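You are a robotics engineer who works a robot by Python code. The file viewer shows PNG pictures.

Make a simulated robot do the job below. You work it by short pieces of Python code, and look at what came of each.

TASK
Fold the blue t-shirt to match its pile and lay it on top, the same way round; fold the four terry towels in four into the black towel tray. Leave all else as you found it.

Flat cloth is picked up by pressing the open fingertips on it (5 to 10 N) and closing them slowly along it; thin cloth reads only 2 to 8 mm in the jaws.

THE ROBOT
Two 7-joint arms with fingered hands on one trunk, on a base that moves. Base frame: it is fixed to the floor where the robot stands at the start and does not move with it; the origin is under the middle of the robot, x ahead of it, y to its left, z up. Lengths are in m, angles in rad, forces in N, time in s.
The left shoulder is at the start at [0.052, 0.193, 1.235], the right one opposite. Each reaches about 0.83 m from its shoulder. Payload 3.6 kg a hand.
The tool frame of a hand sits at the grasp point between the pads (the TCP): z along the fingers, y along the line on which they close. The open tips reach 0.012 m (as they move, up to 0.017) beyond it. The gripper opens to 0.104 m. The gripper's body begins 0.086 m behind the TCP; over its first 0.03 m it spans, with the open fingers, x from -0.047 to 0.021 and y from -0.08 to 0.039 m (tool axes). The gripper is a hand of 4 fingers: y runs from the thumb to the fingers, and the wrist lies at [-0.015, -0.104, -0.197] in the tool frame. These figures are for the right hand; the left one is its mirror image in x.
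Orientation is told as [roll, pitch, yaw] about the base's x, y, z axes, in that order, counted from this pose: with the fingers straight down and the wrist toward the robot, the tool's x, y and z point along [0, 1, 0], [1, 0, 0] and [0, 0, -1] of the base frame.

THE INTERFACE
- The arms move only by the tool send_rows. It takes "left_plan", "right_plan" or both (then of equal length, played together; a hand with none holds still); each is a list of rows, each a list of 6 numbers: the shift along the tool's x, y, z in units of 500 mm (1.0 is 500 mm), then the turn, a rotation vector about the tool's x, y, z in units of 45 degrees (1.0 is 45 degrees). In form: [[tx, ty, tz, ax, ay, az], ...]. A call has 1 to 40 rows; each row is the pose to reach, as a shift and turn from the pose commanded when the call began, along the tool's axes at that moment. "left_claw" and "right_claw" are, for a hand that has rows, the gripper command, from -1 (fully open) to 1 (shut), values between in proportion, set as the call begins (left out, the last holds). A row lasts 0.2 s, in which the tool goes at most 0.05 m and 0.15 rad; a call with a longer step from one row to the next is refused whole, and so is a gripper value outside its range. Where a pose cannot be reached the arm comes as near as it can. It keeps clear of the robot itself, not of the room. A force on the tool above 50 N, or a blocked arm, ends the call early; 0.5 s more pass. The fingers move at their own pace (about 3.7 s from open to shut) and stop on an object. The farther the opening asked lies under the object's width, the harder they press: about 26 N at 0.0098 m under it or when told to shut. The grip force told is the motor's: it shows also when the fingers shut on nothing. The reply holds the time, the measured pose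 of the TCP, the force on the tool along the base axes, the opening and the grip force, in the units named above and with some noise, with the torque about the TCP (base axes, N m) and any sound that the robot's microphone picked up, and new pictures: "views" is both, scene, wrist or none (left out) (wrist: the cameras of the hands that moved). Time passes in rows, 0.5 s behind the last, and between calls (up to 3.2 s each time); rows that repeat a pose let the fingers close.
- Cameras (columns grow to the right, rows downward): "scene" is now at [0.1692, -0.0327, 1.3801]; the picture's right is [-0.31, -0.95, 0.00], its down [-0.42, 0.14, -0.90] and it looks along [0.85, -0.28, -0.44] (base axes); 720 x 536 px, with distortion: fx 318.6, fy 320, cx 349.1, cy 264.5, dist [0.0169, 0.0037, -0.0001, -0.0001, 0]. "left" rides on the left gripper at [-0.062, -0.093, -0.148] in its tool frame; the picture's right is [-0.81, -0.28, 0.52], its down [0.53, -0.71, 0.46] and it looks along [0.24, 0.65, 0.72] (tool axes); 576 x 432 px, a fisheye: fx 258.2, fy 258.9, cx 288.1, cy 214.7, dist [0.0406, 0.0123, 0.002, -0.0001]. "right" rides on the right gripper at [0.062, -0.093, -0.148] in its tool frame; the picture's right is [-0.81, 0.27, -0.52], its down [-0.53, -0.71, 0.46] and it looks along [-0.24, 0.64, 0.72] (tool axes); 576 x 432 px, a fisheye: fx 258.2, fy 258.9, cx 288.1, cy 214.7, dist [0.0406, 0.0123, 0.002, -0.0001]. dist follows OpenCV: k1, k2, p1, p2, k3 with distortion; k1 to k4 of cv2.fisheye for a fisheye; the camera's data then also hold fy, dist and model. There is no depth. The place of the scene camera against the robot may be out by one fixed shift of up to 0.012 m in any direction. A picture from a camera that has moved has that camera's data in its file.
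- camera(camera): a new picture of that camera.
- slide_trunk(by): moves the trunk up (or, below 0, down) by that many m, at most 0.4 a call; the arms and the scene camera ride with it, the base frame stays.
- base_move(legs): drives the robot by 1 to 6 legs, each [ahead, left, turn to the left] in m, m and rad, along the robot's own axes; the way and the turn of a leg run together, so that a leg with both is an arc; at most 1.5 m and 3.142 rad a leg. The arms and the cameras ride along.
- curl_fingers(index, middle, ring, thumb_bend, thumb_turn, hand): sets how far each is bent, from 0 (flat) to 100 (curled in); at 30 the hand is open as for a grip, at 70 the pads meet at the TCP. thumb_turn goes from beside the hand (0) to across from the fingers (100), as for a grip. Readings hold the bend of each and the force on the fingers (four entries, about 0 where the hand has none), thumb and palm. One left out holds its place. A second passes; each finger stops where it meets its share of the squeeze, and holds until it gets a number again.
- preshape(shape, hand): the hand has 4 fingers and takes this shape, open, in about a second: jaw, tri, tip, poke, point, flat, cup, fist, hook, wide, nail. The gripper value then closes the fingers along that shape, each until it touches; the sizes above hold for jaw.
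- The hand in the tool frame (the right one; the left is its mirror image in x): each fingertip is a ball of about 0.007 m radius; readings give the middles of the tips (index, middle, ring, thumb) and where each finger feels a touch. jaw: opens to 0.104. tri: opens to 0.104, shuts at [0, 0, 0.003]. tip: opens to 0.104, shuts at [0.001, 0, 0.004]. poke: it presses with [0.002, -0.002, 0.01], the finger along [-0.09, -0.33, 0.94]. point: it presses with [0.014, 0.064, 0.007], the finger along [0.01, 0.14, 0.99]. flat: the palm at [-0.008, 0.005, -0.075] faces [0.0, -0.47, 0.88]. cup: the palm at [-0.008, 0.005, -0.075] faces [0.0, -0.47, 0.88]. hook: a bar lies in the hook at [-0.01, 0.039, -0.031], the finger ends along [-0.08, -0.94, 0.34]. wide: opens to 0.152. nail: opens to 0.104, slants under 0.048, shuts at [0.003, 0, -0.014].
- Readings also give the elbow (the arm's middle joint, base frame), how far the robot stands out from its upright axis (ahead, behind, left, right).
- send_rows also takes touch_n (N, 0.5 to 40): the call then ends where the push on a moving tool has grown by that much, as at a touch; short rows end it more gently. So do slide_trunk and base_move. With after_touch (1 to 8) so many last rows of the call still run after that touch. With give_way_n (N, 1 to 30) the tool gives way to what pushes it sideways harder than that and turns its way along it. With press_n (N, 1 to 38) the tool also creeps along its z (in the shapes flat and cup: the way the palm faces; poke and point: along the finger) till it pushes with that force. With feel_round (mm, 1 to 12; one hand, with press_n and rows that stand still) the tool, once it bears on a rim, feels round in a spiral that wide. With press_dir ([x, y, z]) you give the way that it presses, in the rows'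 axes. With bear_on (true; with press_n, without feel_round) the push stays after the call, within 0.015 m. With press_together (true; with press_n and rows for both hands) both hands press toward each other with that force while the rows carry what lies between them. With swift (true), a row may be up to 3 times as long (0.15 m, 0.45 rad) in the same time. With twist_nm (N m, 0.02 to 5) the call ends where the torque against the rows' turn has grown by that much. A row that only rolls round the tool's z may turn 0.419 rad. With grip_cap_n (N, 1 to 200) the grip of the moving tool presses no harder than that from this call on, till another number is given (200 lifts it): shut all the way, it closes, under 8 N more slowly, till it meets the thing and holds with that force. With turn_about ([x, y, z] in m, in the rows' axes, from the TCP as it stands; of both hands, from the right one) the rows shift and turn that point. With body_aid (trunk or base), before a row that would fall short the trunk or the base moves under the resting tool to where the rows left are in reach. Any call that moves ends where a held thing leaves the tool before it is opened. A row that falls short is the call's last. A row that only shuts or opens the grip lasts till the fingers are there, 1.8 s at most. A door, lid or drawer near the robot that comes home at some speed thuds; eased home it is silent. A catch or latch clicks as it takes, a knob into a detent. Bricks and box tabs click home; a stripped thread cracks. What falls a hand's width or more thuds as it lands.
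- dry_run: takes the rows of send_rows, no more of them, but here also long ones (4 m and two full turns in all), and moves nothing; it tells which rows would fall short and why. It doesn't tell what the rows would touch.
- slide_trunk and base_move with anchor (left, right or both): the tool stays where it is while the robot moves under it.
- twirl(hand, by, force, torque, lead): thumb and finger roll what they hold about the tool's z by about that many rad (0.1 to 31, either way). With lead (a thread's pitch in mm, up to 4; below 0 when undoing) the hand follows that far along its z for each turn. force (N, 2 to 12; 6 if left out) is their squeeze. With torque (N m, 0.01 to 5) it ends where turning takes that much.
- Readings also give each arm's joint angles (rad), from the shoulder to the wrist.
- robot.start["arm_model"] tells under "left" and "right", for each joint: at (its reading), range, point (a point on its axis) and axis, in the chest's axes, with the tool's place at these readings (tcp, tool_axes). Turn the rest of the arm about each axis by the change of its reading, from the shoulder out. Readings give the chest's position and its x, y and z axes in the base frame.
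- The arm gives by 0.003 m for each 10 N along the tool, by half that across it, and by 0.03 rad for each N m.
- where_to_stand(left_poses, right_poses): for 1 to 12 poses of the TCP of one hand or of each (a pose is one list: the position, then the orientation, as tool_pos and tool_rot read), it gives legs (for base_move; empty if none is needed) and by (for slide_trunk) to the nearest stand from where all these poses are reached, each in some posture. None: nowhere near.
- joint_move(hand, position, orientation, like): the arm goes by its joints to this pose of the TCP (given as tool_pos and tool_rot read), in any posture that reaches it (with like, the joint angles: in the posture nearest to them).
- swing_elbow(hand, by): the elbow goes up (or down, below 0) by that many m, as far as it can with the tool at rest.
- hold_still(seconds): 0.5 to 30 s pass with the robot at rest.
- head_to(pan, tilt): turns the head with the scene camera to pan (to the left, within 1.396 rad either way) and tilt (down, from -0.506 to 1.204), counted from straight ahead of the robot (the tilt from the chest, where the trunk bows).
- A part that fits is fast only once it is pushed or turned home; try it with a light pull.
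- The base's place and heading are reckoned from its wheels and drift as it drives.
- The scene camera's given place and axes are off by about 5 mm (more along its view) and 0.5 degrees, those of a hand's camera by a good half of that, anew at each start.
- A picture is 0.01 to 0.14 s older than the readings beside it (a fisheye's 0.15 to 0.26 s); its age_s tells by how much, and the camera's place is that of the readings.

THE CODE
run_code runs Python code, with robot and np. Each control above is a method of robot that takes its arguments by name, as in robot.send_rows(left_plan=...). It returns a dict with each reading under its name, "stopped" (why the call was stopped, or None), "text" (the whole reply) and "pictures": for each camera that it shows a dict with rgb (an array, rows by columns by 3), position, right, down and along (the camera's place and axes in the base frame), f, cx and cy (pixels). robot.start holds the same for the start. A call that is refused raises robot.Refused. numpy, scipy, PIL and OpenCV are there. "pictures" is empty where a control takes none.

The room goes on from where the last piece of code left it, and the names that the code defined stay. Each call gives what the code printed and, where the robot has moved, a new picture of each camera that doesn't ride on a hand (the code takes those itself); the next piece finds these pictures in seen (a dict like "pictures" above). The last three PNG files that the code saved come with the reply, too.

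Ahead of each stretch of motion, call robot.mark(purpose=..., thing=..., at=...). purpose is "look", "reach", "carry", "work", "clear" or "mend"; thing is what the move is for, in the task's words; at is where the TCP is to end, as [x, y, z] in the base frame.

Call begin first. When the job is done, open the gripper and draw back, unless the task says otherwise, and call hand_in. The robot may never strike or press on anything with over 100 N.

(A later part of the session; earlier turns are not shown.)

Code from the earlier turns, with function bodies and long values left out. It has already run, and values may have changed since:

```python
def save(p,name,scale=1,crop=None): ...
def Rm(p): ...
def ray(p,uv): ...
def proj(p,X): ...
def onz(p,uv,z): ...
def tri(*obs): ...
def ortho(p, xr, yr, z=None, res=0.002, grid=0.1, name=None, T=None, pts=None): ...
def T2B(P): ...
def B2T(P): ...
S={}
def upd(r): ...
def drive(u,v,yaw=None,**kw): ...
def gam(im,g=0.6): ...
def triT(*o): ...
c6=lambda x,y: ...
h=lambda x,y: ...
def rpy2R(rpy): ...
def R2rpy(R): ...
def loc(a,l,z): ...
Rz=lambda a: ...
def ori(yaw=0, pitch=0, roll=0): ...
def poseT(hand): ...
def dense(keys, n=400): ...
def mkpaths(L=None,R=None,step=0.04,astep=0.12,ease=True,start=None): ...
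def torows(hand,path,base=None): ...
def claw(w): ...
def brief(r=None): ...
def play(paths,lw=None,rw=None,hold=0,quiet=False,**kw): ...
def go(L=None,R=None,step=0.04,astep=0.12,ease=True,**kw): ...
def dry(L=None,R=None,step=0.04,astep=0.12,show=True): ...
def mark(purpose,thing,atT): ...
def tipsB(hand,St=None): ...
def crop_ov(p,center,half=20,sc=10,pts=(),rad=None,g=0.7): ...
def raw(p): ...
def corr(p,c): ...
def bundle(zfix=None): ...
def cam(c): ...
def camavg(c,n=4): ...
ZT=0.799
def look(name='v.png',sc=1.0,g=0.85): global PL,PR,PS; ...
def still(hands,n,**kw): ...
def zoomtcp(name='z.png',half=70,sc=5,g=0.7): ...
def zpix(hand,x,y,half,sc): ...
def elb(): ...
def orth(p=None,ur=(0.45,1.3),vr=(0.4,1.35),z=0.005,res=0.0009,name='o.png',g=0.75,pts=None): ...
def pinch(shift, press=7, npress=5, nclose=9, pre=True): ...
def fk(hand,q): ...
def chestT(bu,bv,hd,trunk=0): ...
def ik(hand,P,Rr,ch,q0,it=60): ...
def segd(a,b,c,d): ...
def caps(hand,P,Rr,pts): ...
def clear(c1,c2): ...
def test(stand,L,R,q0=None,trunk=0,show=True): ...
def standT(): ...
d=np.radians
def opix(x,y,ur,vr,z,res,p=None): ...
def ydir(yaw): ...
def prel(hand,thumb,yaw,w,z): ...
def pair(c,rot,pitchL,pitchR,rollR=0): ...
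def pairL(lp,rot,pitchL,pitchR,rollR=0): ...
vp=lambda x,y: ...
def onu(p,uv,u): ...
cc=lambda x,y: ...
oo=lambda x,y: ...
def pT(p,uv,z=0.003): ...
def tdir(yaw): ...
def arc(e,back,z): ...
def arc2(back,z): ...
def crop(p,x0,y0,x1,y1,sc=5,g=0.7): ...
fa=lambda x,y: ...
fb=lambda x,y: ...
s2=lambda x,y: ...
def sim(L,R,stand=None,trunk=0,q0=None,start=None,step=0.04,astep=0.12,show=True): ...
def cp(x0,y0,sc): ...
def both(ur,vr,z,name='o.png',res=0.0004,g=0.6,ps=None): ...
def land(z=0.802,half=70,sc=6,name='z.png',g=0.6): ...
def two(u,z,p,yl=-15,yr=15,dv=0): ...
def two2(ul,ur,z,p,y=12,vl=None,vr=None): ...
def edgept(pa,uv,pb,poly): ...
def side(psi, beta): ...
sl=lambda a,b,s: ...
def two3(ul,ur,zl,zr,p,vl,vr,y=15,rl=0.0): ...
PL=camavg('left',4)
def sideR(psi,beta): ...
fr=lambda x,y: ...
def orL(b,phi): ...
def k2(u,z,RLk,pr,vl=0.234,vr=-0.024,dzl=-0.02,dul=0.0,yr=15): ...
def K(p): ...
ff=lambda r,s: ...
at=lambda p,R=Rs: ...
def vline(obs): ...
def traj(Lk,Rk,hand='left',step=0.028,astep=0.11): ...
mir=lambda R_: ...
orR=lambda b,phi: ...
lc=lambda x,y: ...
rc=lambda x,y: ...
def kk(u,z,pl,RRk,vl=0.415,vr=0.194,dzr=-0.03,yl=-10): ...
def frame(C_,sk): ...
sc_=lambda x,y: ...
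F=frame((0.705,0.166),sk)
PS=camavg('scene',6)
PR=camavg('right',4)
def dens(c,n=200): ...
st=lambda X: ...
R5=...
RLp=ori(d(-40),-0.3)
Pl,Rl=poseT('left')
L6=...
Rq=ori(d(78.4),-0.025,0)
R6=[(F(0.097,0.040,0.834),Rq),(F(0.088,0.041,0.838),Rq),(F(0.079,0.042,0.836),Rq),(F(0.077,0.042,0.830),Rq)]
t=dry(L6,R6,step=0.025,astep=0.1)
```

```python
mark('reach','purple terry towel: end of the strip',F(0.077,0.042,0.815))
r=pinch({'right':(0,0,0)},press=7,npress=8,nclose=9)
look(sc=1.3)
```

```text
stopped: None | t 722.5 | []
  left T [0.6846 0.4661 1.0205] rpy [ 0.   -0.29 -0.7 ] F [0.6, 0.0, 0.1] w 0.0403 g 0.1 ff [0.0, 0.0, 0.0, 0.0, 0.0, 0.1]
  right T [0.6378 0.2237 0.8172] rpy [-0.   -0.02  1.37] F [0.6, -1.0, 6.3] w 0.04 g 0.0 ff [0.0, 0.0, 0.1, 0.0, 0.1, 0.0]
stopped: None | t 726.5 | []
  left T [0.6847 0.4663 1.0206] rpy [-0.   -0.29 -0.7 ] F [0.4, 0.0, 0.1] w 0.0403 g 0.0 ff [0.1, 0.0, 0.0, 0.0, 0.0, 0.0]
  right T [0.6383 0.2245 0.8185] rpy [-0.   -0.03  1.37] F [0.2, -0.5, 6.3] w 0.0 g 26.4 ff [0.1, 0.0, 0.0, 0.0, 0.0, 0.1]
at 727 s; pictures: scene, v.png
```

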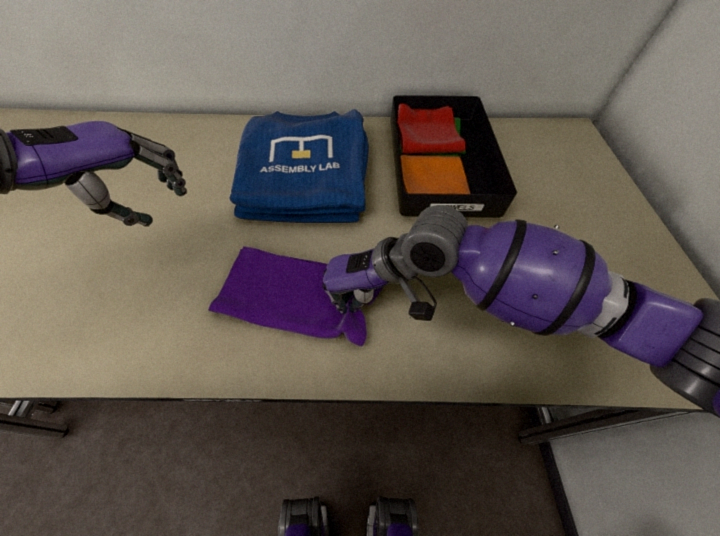

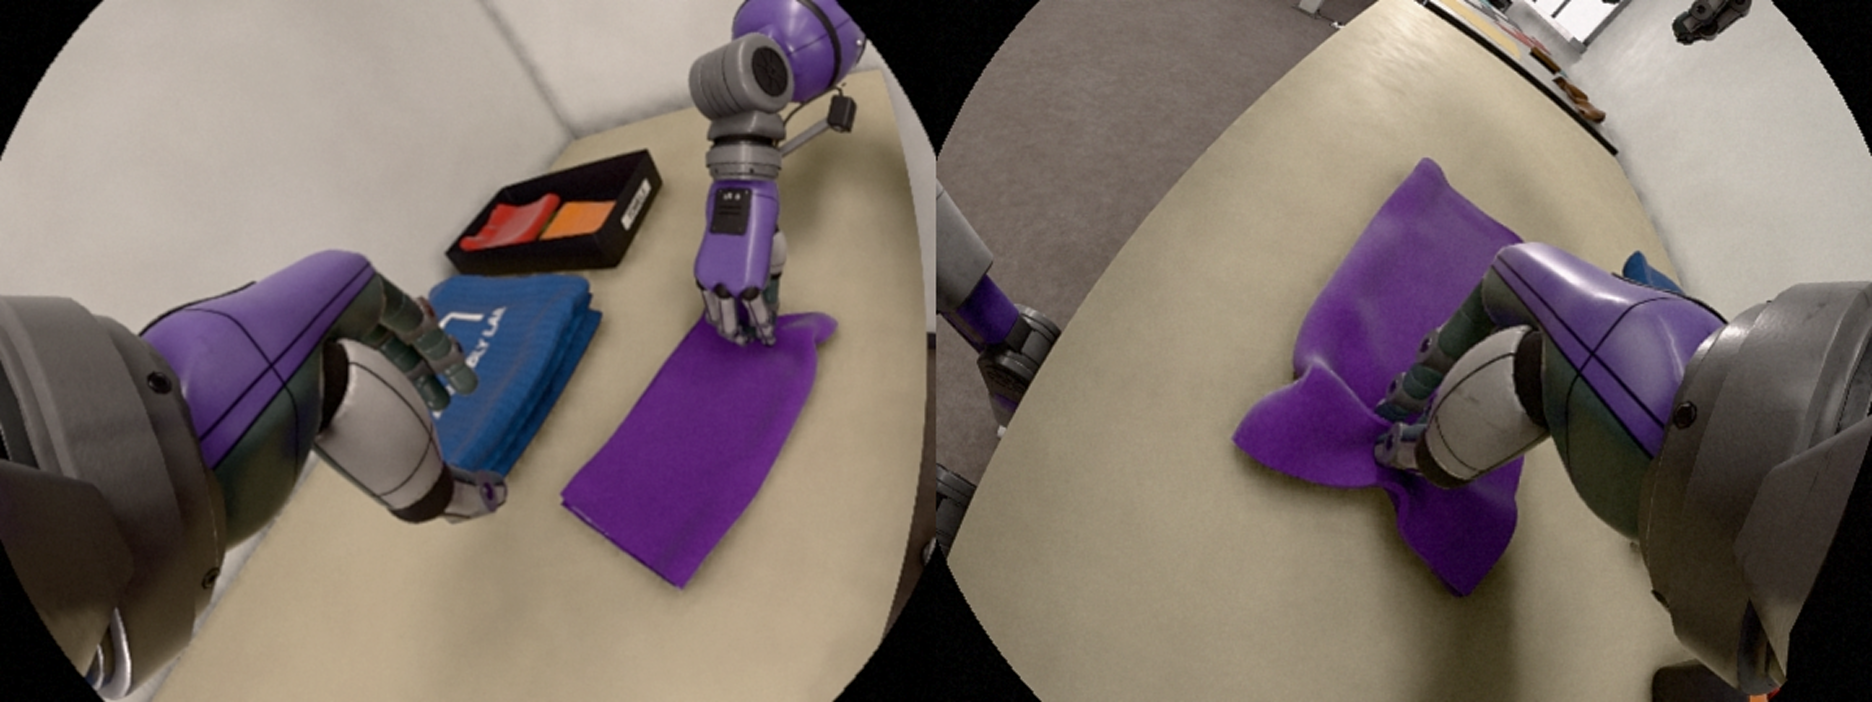

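```python
R7=[(F(0.075,0.048,0.845),Rq),(F(0.068,0.065,0.895),ori(d(74),-0.08))]
mark('carry','purple terry towel',(0.92,0.02,1.15))
r=go(None,R7,step=0.02,astep=0.09)
look(sc=1.3)
```

```text
stopped: None | t 728.2 | []
  left T [0.6849 0.4663 1.0206] rpy [ 0.   -0.29 -0.7 ] F [0.5, -0.1, 0.2] w 0.0403 g 0.1 ff [0.0, 0.0, 0.1, 0.0, 0.0, 0.0]
  right T [0.6516 0.2422 0.8913] rpy [-0.   -0.08  1.29] F [0.2, 0.2, -0.8] w 0.0 g 26.4 ff [0.1, 0.1, 0.1, 0.0, 0.1, 0.0]
at 728 s; pictures: scene, v.png
```

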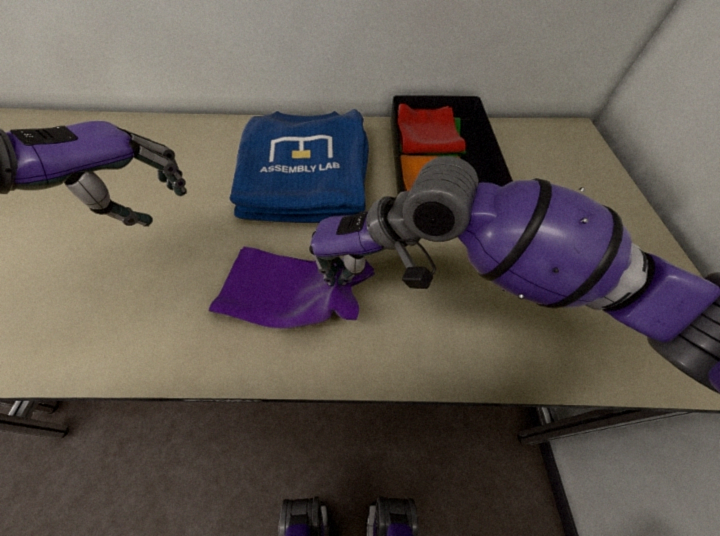

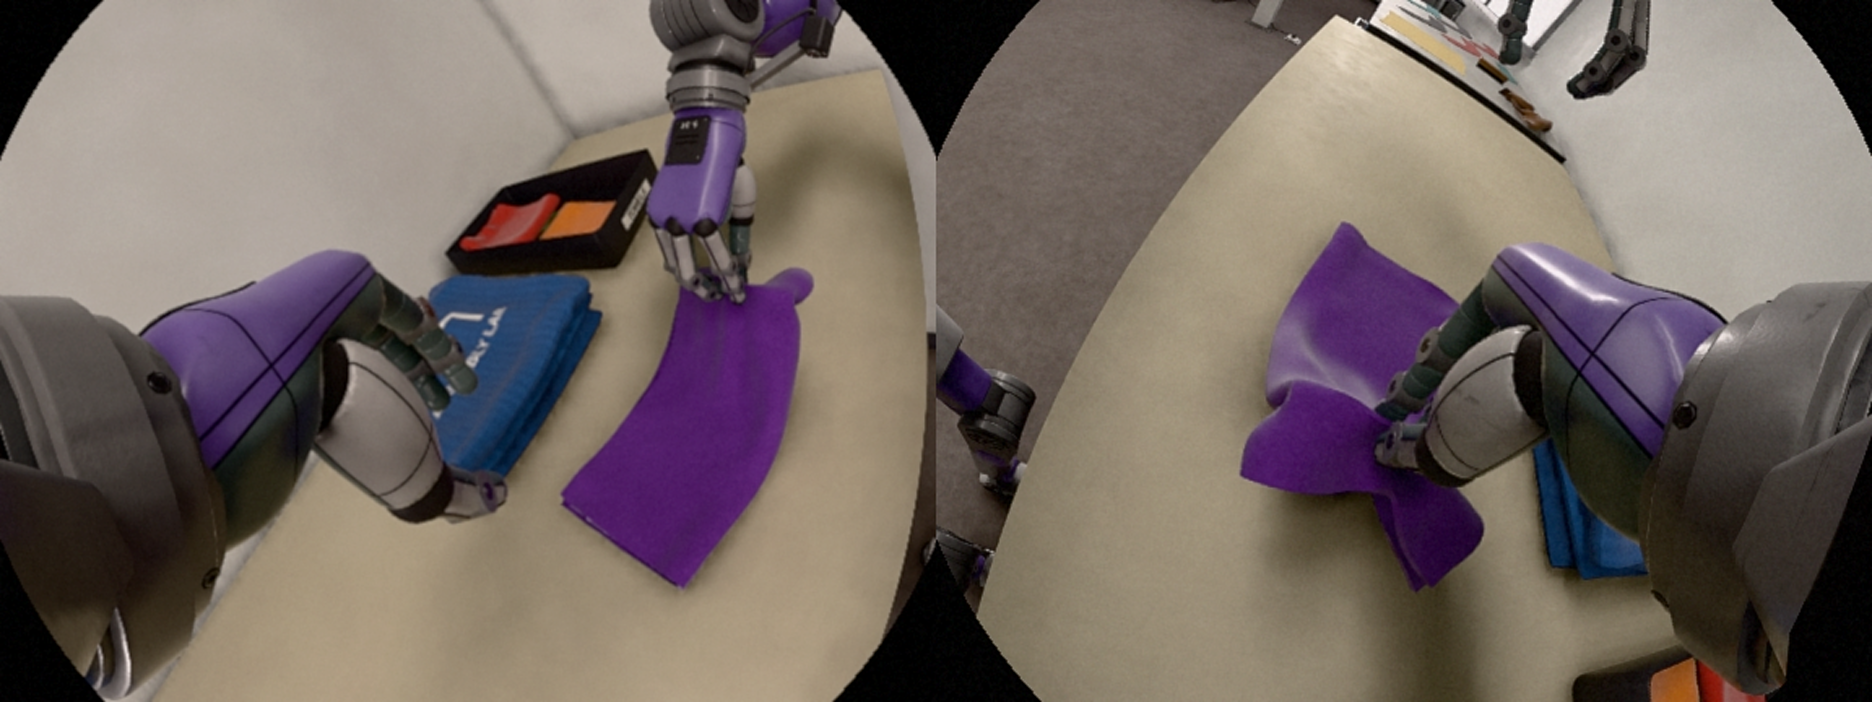

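```python
R8=[((0.678,0.283,0.97),ori(d(66),-0.15)),((0.703,0.295,1.04),ori(d(55),-0.22)),((0.72,0.255,1.105),ori(d(38),-0.28)),((0.74,0.14,1.15),ori(d(16),-0.3)),((0.75,0.022,1.155),ori(0,-0.3))]
q=sim(None,R8,step=0.04,astep=0.12); t=dry(None,R8,step=0.04,astep=0.12)
for ub in (0.36,0.39):
    du=ub-0.2405
    start={'left':(poseT('left')[0]+[du,0,0],poseT('left')[1]),'right':(np.array(R8[-1][0])+[du,0,0],R8[-1][1])}
    Rf=[((0.895,0.022,1.10),ori(0,-0.3)),((0.92,0.022,1.07),ori(0,-0.25)),((1.0,0.022,1.01),ori(0,-0.1)),((1.06,0.022,0.94),ori(0,0.0)),((1.0,0.022,0.93),ori(0,0.0)),((0.945,0.022,0.865),ori(0,0.0))]
    sim(None,Rf,stand=(ub,0.219,0),q0=q,start=start)
```

```text
sim: max err [0.     0.0003] min clear 0.120 min elbow z [1.2279 1.048 ] R elbow v min -0.20 j4 max [2.18 2.28] q end [ 1.6  1.6 -1.4  2.2  1.6 -0.5 -0.1] [ 1.4  0.9 -0.6  2.3  0.7 -1.7  0.9]
15 rows: every row is in reach
sim: max err [0.     0.0001] min clear 0.265 min elbow z [1.2288 1.0483] R elbow v min -0.20 j4 max [2.19 2.27] q end [ 1.6  1.6 -1.4  2.2  1.6 -0.5 -0.1] [ 1.1  0.7 -0.8  1.6  0.5 -1.2  0.7]
sim: max err [0. 0.] min clear 0.265 min elbow z [1.2288 1.0463] R elbow v min -0.21 j4 max [2.19 2.33] q end [ 1.6  1.6 -1.4  2.2  1.6 -0.5 -0.1] [ 1.   0.7 -0.8  1.7  0.5 -1.2  0.8]
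at 728 s; pictures: scene
```

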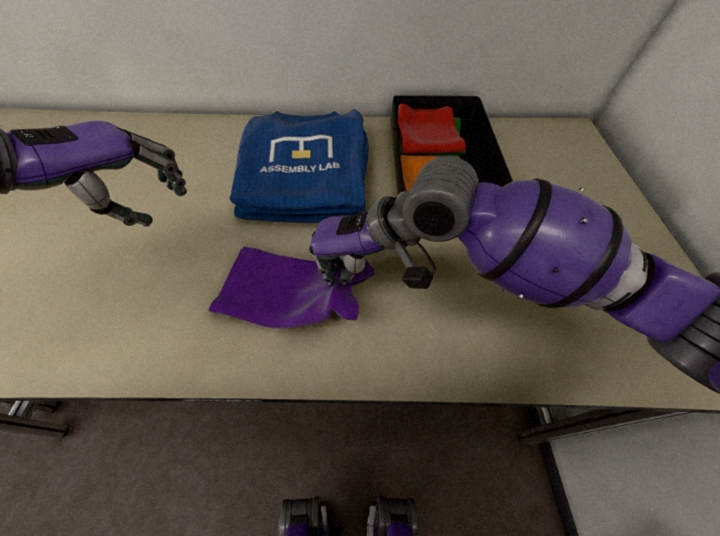

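```python
mark('carry','purple terry towel',(0.87,0.022,1.155))
r=go(None,R8,step=0.035,astep=0.11)
if S['right_gripper_force']>15 and r['stopped'] is None:
    drive(0.36,0.219); brief()
look(sc=1.3)
save(gam(PS['rgb'],0.7),'s.png',2)
```

```text
stopped: None | t 732.0 | []
  left T [0.685  0.4664 1.0205] rpy [ 0.   -0.29 -0.7 ] F [0.4, 0.1, 0.1] w 0.0403 g 0.1 ff [0.0, 0.0, 0.1, 0.1, 0.1, 0.1]
  right T [0.7516 0.0219 1.1542] rpy [ 0.  -0.3 -0. ] F [0.4, 0.3, -0.3] w 0.0 g 26.4 ff [0.0, 0.0, 0.0, 0.0, 0.0, 0.1]
leg [ 0.12  -0.001 -0.004] stopped None now T [0.3609 0.2171] 0.278
  left T [0.8041 0.4638 1.0206] rpy [-0.   -0.29 -0.71] F [0.5, 0.0, 0.3] w 0.0403 g 0.0 ff [0.0, 0.1, 0.0, 0.0, 0.0, 0.1]
  right T [0.8682 0.0191 1.1546] rpy [ 0.   -0.3  -0.01] F [0.6, 0.5, -0.2] w 0.0 g 25.7 ff [0.0, 0.1, 0.0, 0.0, 0.0, 0.0]
at 737 s; pictures: scene, v.png, s.png
```

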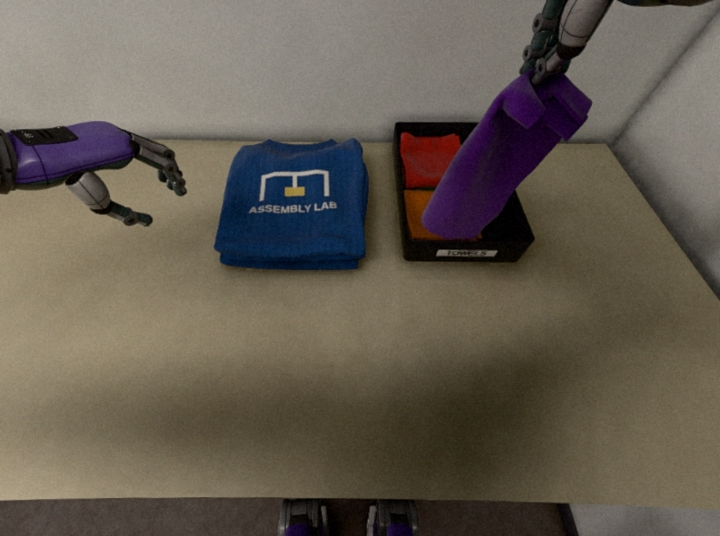

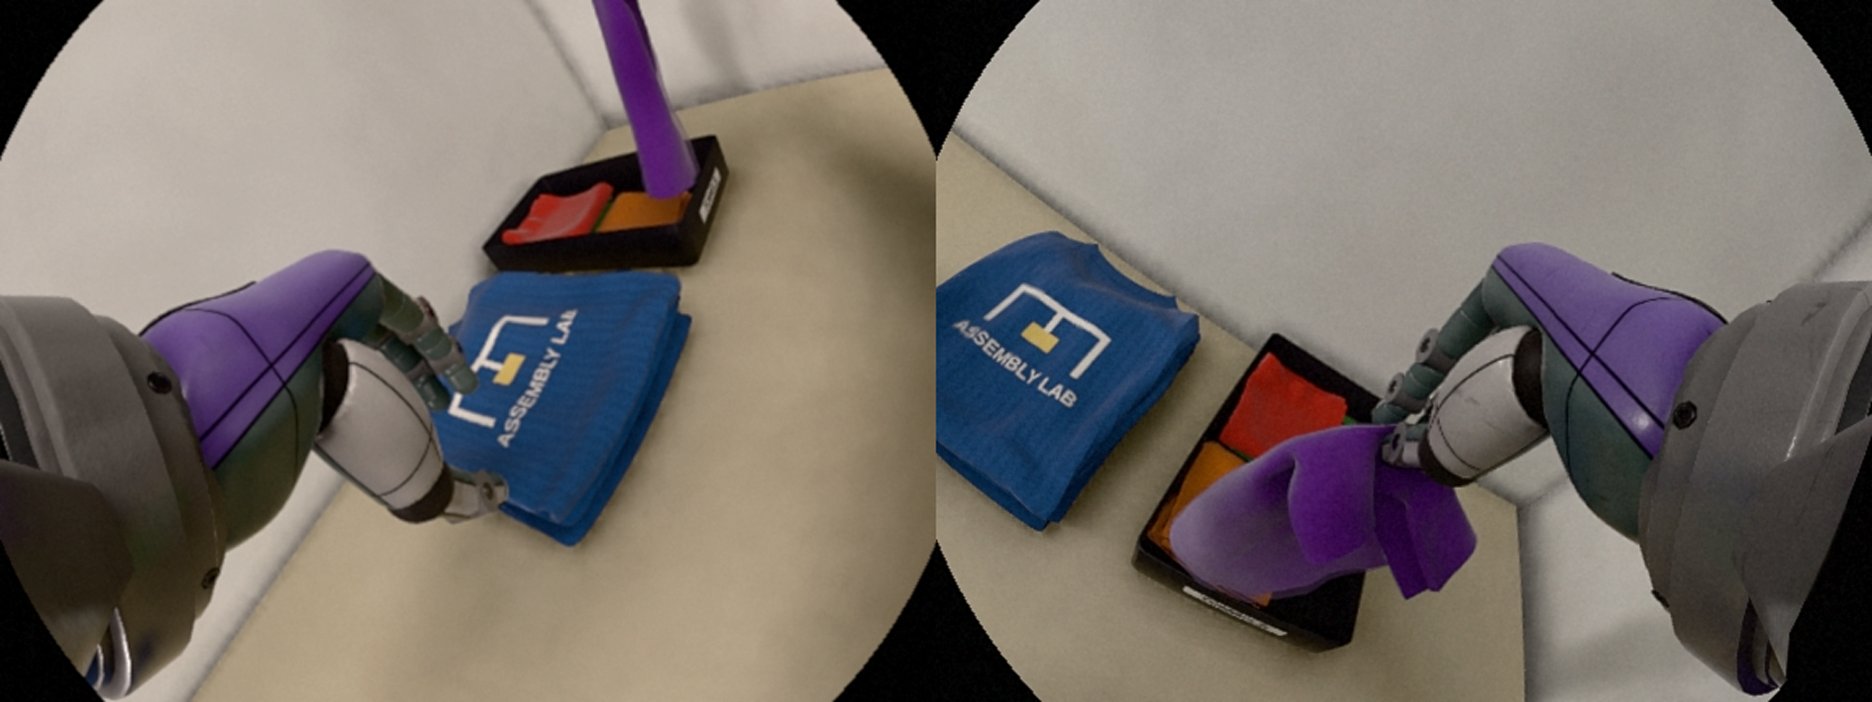

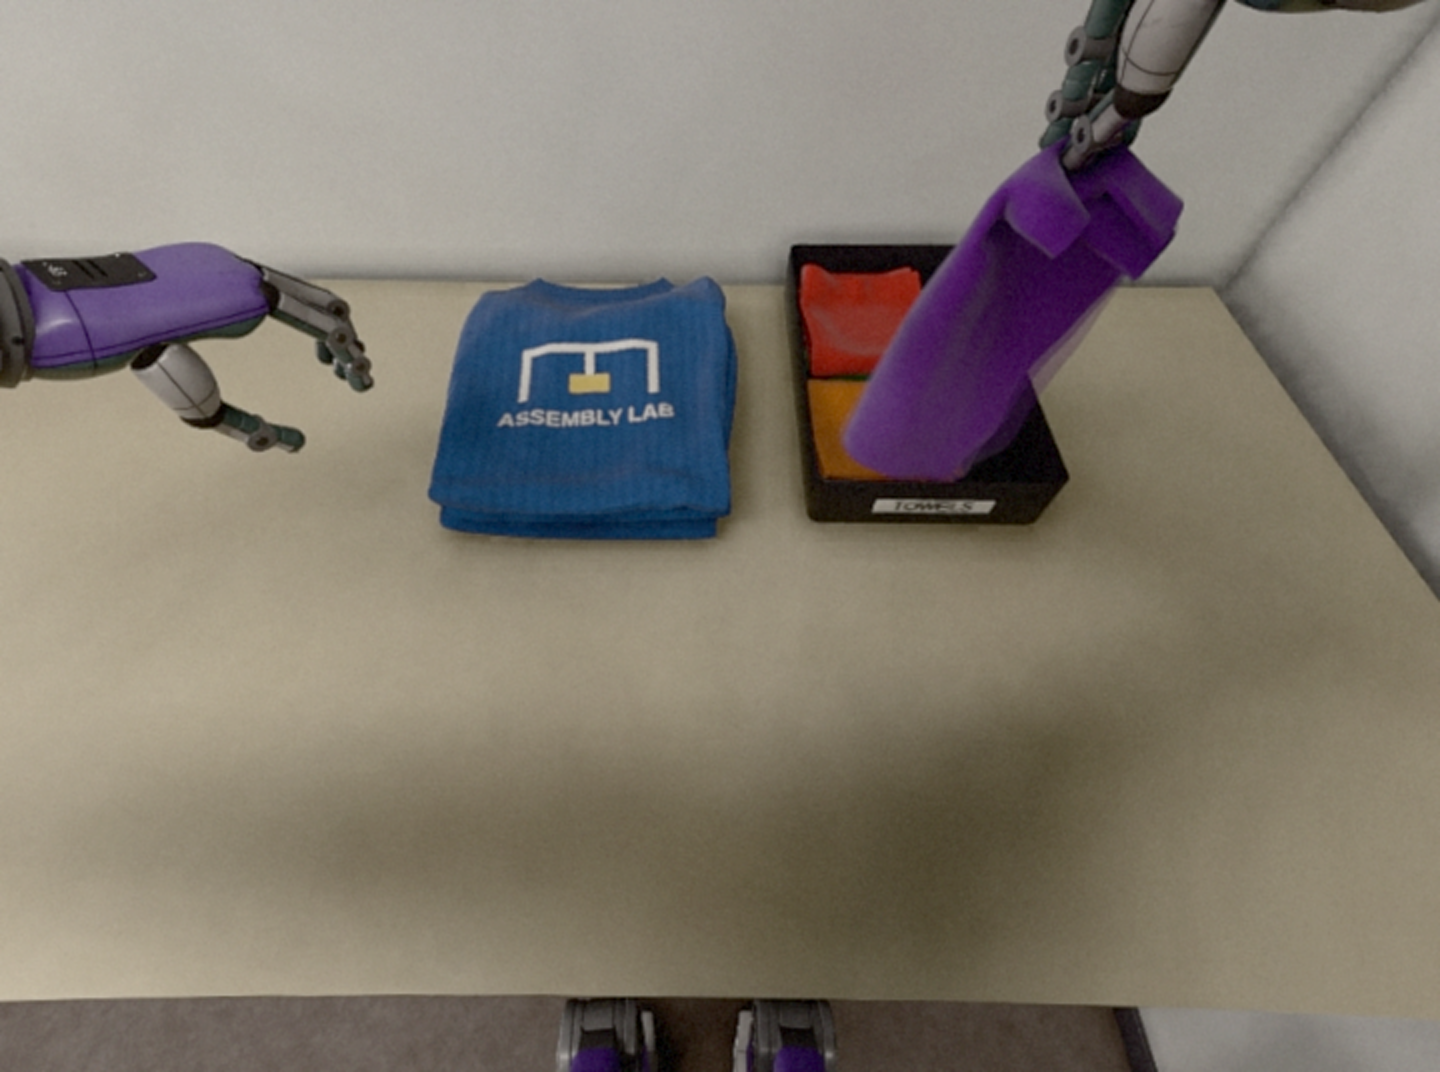

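```python
robot.camera(camera='scene')
look(sc=1.3)
save(np.hstack([crop(PS,390,120,560,280,5,0.55),crop(PL,290,30,460,190,5,0.55)]),'s.png',1)
save(crop(PR,110,230,350,410,6,0.55),'z.png',1)
```

```text
at 738 s; pictures: v.png, s.png, z.png
```

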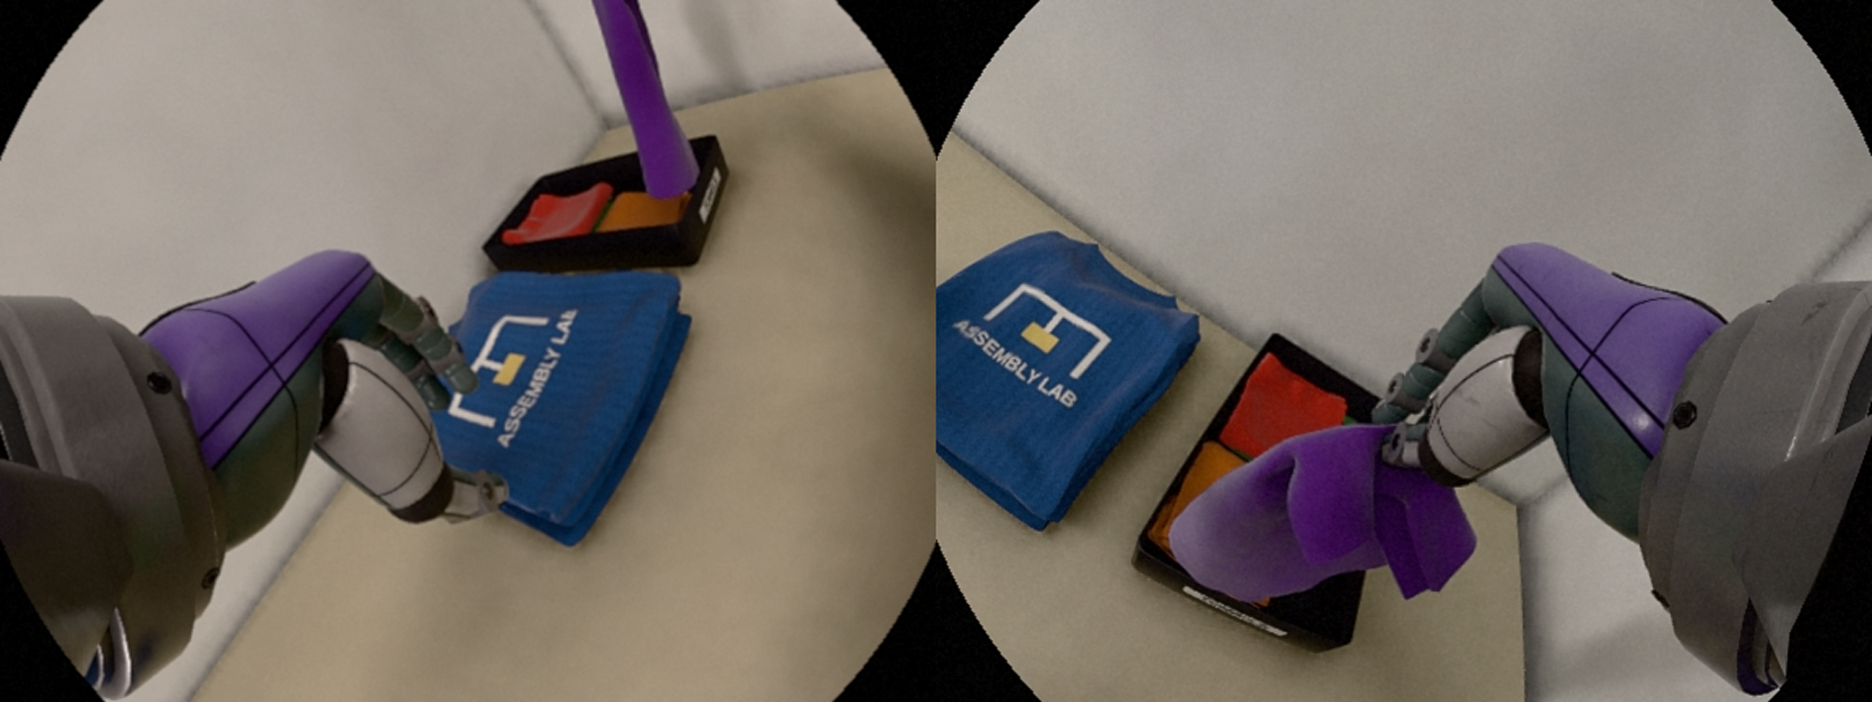

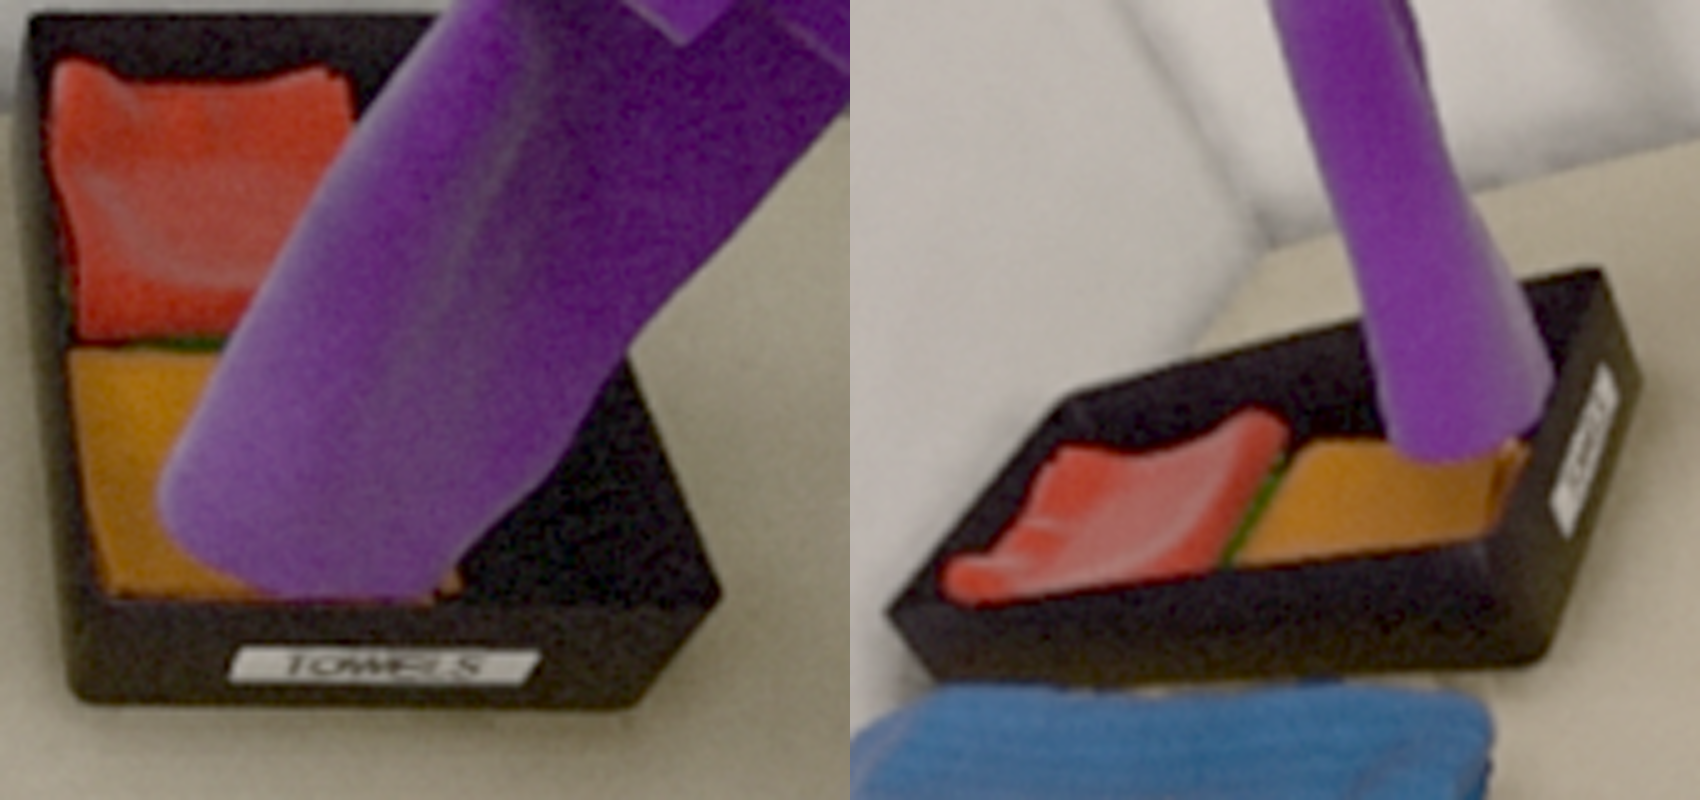

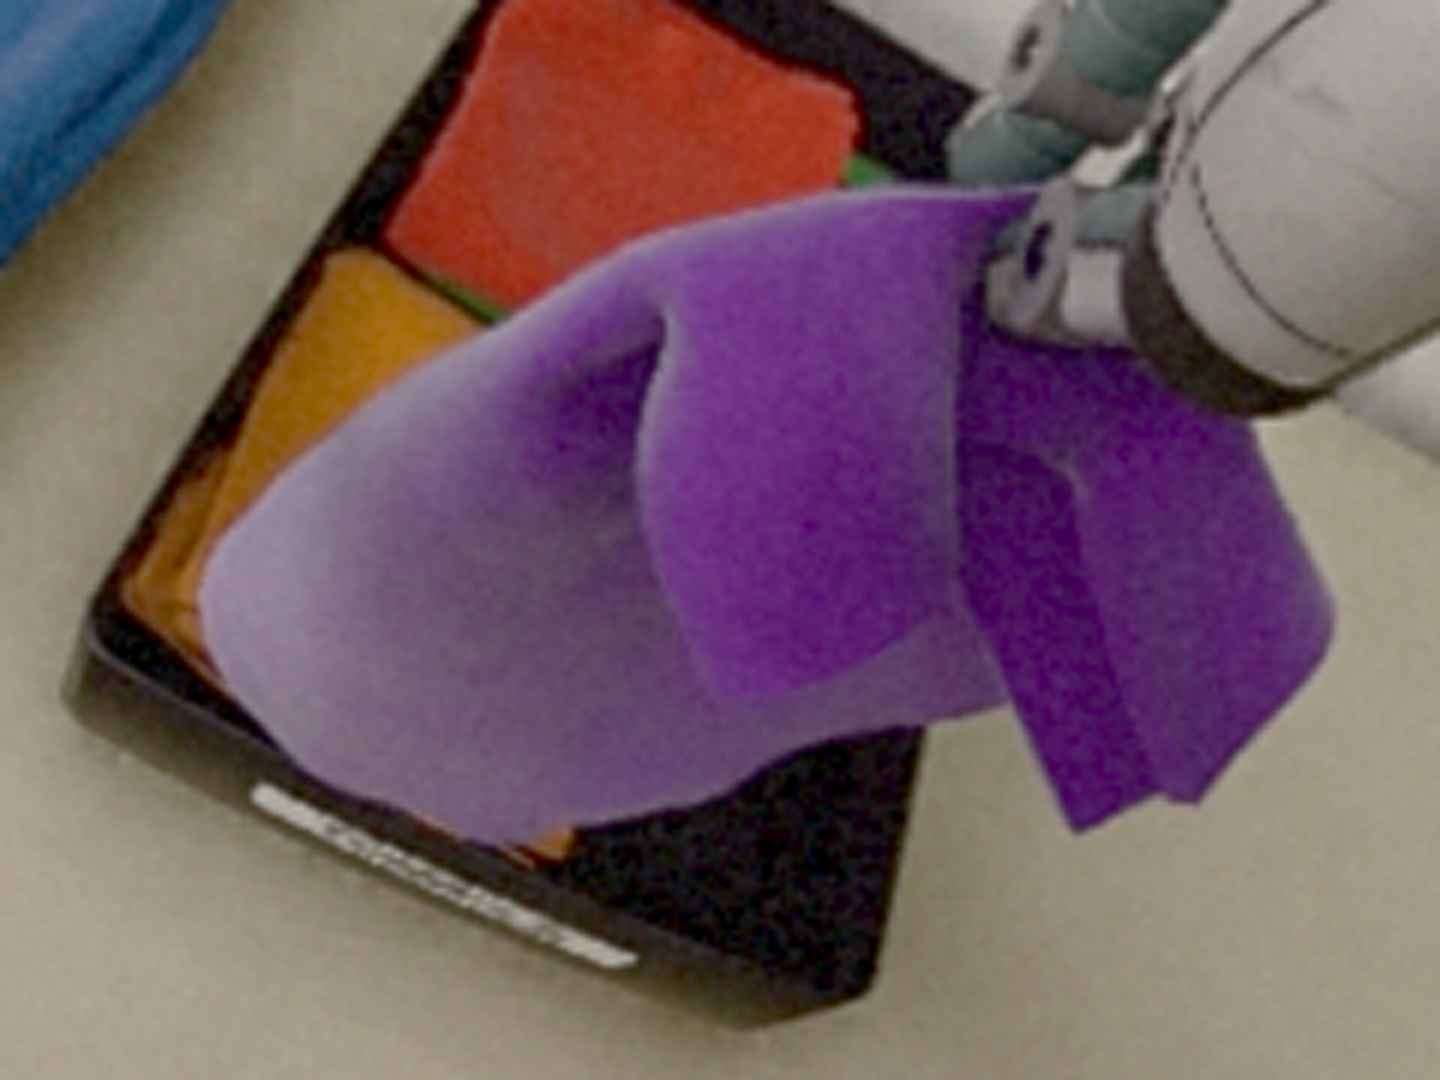

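```python
s5=lambda x,y:(390+x/5,120+y/5); l5=lambda x,y:(290+(x-850)/5,30+y/5); r6=lambda x,y:(110+x/6,230+y/6)
print('tray near-right rim',triT((PS,s5(722,594)),(PL,l5(1600,267)),(PR,r6(872,990))))
print('tray far-left rim',triT((PS,s5(29,17)),(PL,l5(886,610))))
print('tray near-left rim',triT((PL,l5(1487,540)),(PR,r6(88,635))))
print('orange far-left',triT((PS,s5(70,348)),(PR,r6(330,256))))
print('orange far-right (z .835)',pT(PL,l5(1312,440),0.036))
print('orange near-right',triT((PL,l5(1528,447)),(PR,r6(570,850))))
print('orange near-left',pT(PR,r6(122,595),0.012))
print('strip fold bottom',triT((PS,s5(158,505)),(PR,r6(203,600)),(PL,l5(1440,463))))
print('near corner',triT((PS,s5(430,598)),(PR,r6(500,848)),(PL,l5(1552,392))))
for p in [(1392,440),(1440,463),(1500,452),(1540,420),(1552,392),(1385,400)]:
    dd=B2T(ray(PL,l5(*p)))[0]; o=B2T(PL['position'])
    print(p,[np.round(o+dd*(v-o[1])/dd[1],3).tolist() for v in (0.08,0.02,-0.04)])
```

```text
tray near-right rim (array([ 0.8665, -0.1208,  0.8644]), [[0.2, 0.4], [-0.5, -0.0], [-0.1, 0.1]])
tray far-left rim (array([1.2212, 0.1022, 0.8684]), [[0.2, 0.0], [-0.1, 0.1]])
tray near-left rim (array([0.8676, 0.1057, 0.8644]), [[0.4, 0.0], [0.2, -0.5]])
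orange far-left (array([1.0117, 0.101 , 0.8508]), [[-0.3, -0.2], [0.2, 0.3]])
orange far-right (z .835) [ 1.0216 -0.0482  0.835 ]
orange near-right (array([ 0.8965, -0.0398,  0.8153]), [[2.6, -0.1], [0.5, -3.6]])
orange near-left [0.8995 0.1057 0.811 ]
strip fold bottom (array([0.8839, 0.0862, 0.8903]), [[0.5, 1.8], [0.1, -2.5], [0.2, -0.5]])
near corner (array([ 0.8695, -0.0138,  0.8585]), [[-2.0, 0.5], [1.8, -0.2], [0.5, -0.5]])
(1392, 440) [[0.904, 0.08, 0.899], [0.938, 0.02, 0.865], [0.972, -0.04, 0.831]]
(1440, 463) [[0.888, 0.08, 0.885], [0.92, 0.02, 0.85], [0.952, -0.04, 0.814]]
(1500, 452) [[0.862, 0.08, 0.886], [0.89, 0.02, 0.851], [0.919, -0.04, 0.815]]
(1540, 420) [[0.842, 0.08, 0.898], [0.867, 0.02, 0.864], [0.892, -0.04, 0.829]]
(1552, 392) [[0.833, 0.08, 0.908], [0.857, 0.02, 0.876], [0.882, -0.04, 0.843]]
(1385, 400) [[0.899, 0.08, 0.917], [0.933, 0.02, 0.886], [0.966, -0.04, 0.854]]
at 738 s; pictures: none, as the robot has not moved
```

```python
for n,p in [('near corner',(430,598)),('near mid',(290,597)),('near L',(200,562)),('fold',(158,505)),('kink',(462,555)),('far?',(548,475)),('far2',(575,430))]:
    print(n,[np.round(pT(PS,s5(*p),zz-ZT),3).tolist() for zz in (0.88,0.90)])
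for n,p in [('near corner',(500,848)),('near mid',(330,785)),('fold',(203,600)),('far?',(720,795)),('far2',(800,748)),('k',(580,826))]:
    print(n,[np.round(pT(PR,r6(*p),zz-ZT),3).tolist() for zz in (0.88,0.90)])
print(triT((PS,s5(430,598)),(PR,r6(500,848))),triT((PS,s5(548,475)),(PR,r6(720,795))))
```

```text
near corner [[0.854, -0.007, 0.88], [0.838, 0.003, 0.9]]
near mid [[0.854, 0.042, 0.88], [0.838, 0.05, 0.9]]
near L [[0.87, 0.072, 0.88], [0.854, 0.078, 0.9]]
fold [[0.897, 0.083, 0.88], [0.879, 0.09, 0.9]]
kink [[0.873, -0.023, 0.88], [0.856, -0.012, 0.9]]
far? [[0.912, -0.063, 0.88], [0.893, -0.051, 0.9]]
far2 [[0.934, -0.08, 0.88], [0.915, -0.066, 0.9]]
near corner [[0.861, -0.006, 0.88], [0.855, -0.002, 0.9]]
near mid [[0.857, 0.038, 0.88], [0.851, 0.04, 0.9]]
fold [[0.884, 0.085, 0.88], [0.877, 0.085, 0.9]]
far? [[0.899, -0.058, 0.88], [0.89, -0.05, 0.9]]
far2 [[0.921, -0.077, 0.88], [0.912, -0.069, 0.9]]
k [[0.875, -0.024, 0.88], [0.868, -0.018, 0.9]]
(array([ 0.8637, -0.0107,  0.8686]), [[-1.2, -0.4], [0.9, 1.0]]) (array([ 0.8891, -0.0485,  0.904 ]), [[0.3, 0.1], [-0.2, -0.3]])
at 738 s; pictures: none, as the robot has not moved
```

```python
vv=0.016
R9=[((0.888,vv,1.147),ori(0,-0.28)),((0.896,vv,1.118),ori(0,-0.25)),((0.904,vv,1.093),ori(0,-0.22)),((0.928,vv,1.072),ori(0,-0.18)),((0.975,vv,1.035),ori(0,-0.1))]
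t=dry(None,R9,step=0.016,astep=0.09)
if 'every row' in t:
    mark('work','purple terry towel: second fold in the tray',(1.055,vv,0.955))
    r=go(None,R9,step=0.016,astep=0.09)
    look(sc=1.3)
    save(np.hstack([crop(PS,390,120,560,280,5,0.55),crop(PL,290,30,460,190,5,0.55)]),'s.png',1)
```

```text
12 rows: every row is in reach
stopped: None | t 741.3 | []
  left T [0.8045 0.4638 1.0205] rpy [-0.   -0.29 -0.71] F [0.3, 0.0, 0.1] w 0.0403 g 0.0 ff [0.1, 0.0, 0.0, 0.1, 0.0, 0.1]
  right T [0.975  0.0161 1.0351] rpy [ 0.  -0.1 -0. ] F [0.1, 0.4, -0.4] w 0.0 g 25.9 ff [0.1, 0.0, 0.1, 0.0, 0.0, 0.0]
at 742 s; pictures: scene, v.png, s.png
```

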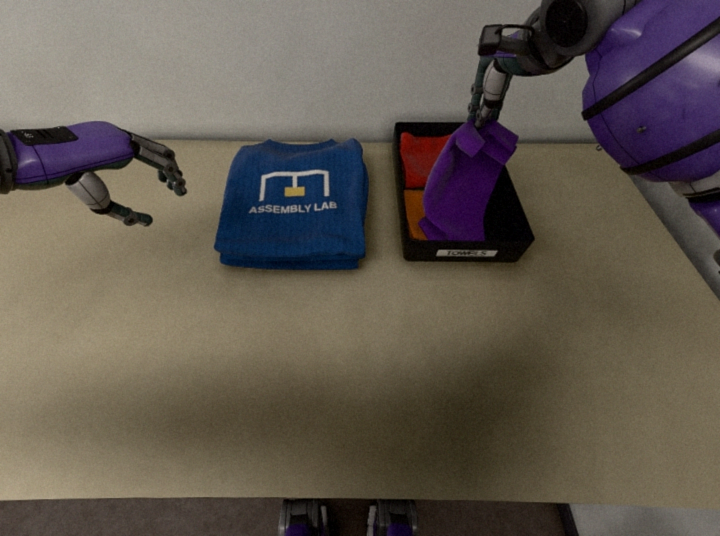

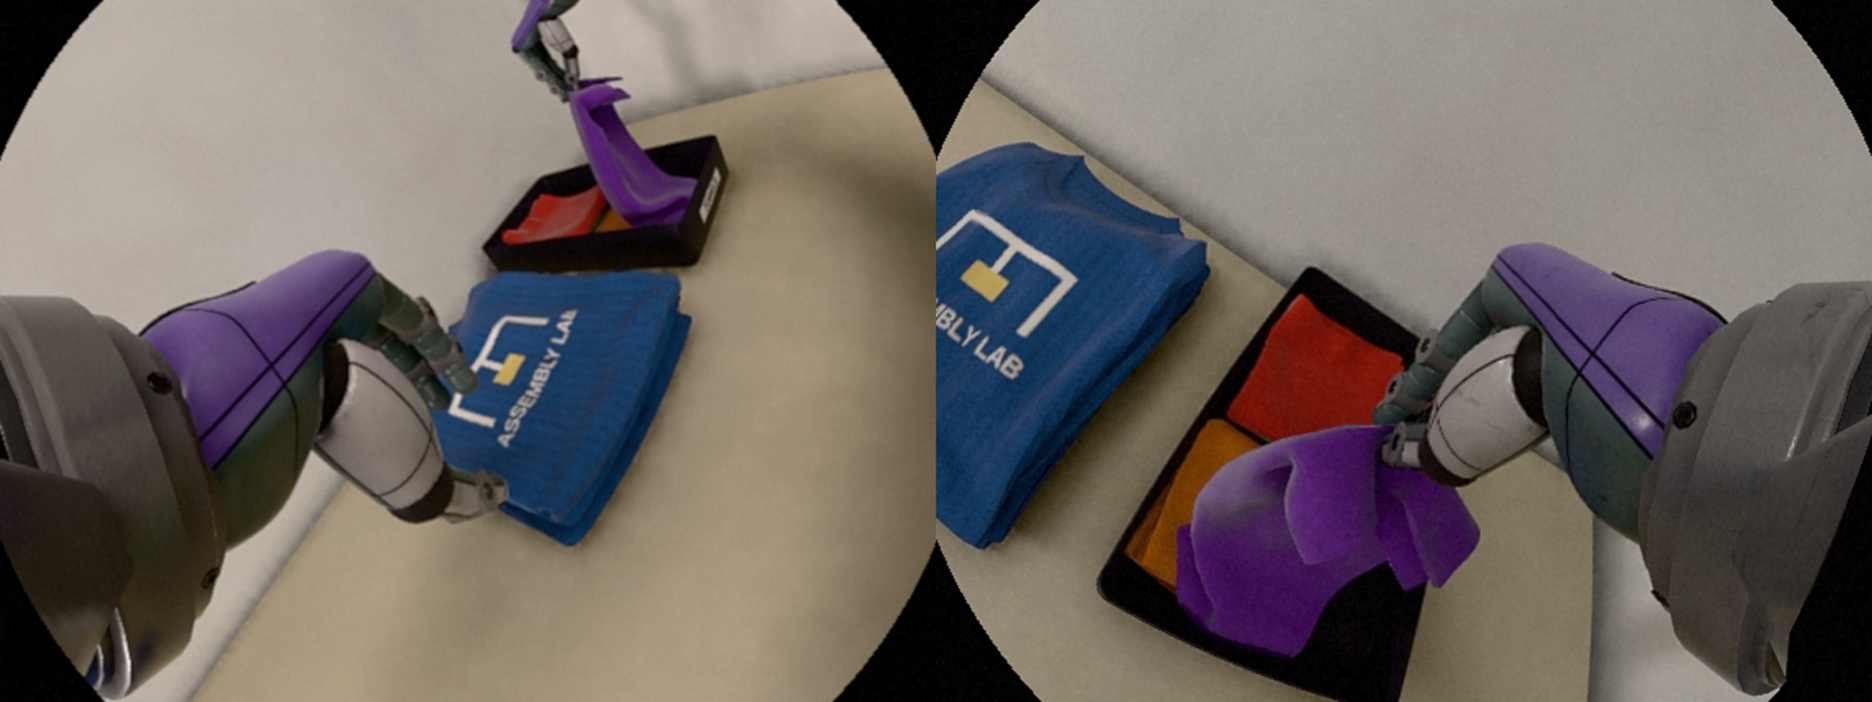

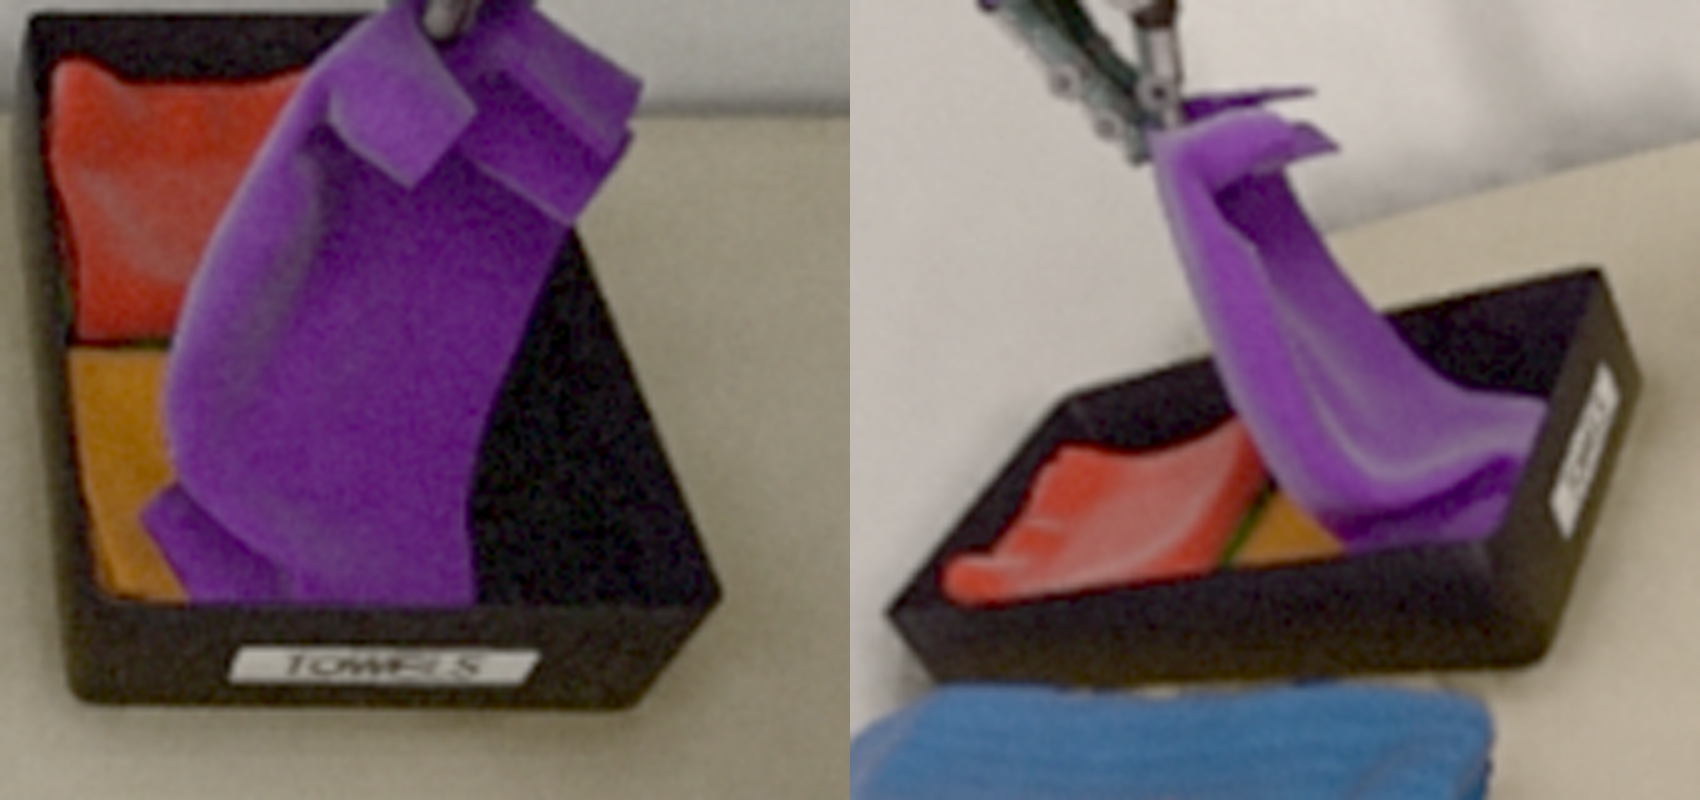

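```python
PR=camavg('right',6); PS=camavg('scene',6); PL=camavg('left',6)
save(crop(PR,90,240,290,432,6,0.5),'z.png',1)
save(np.hstack([crop(PS,395,185,495,255,9,0.5),crop(PL,350,90,450,160,9,0.5)]),'s.png',1)
```

```text
at 742 s; pictures: z.png, s.png
```

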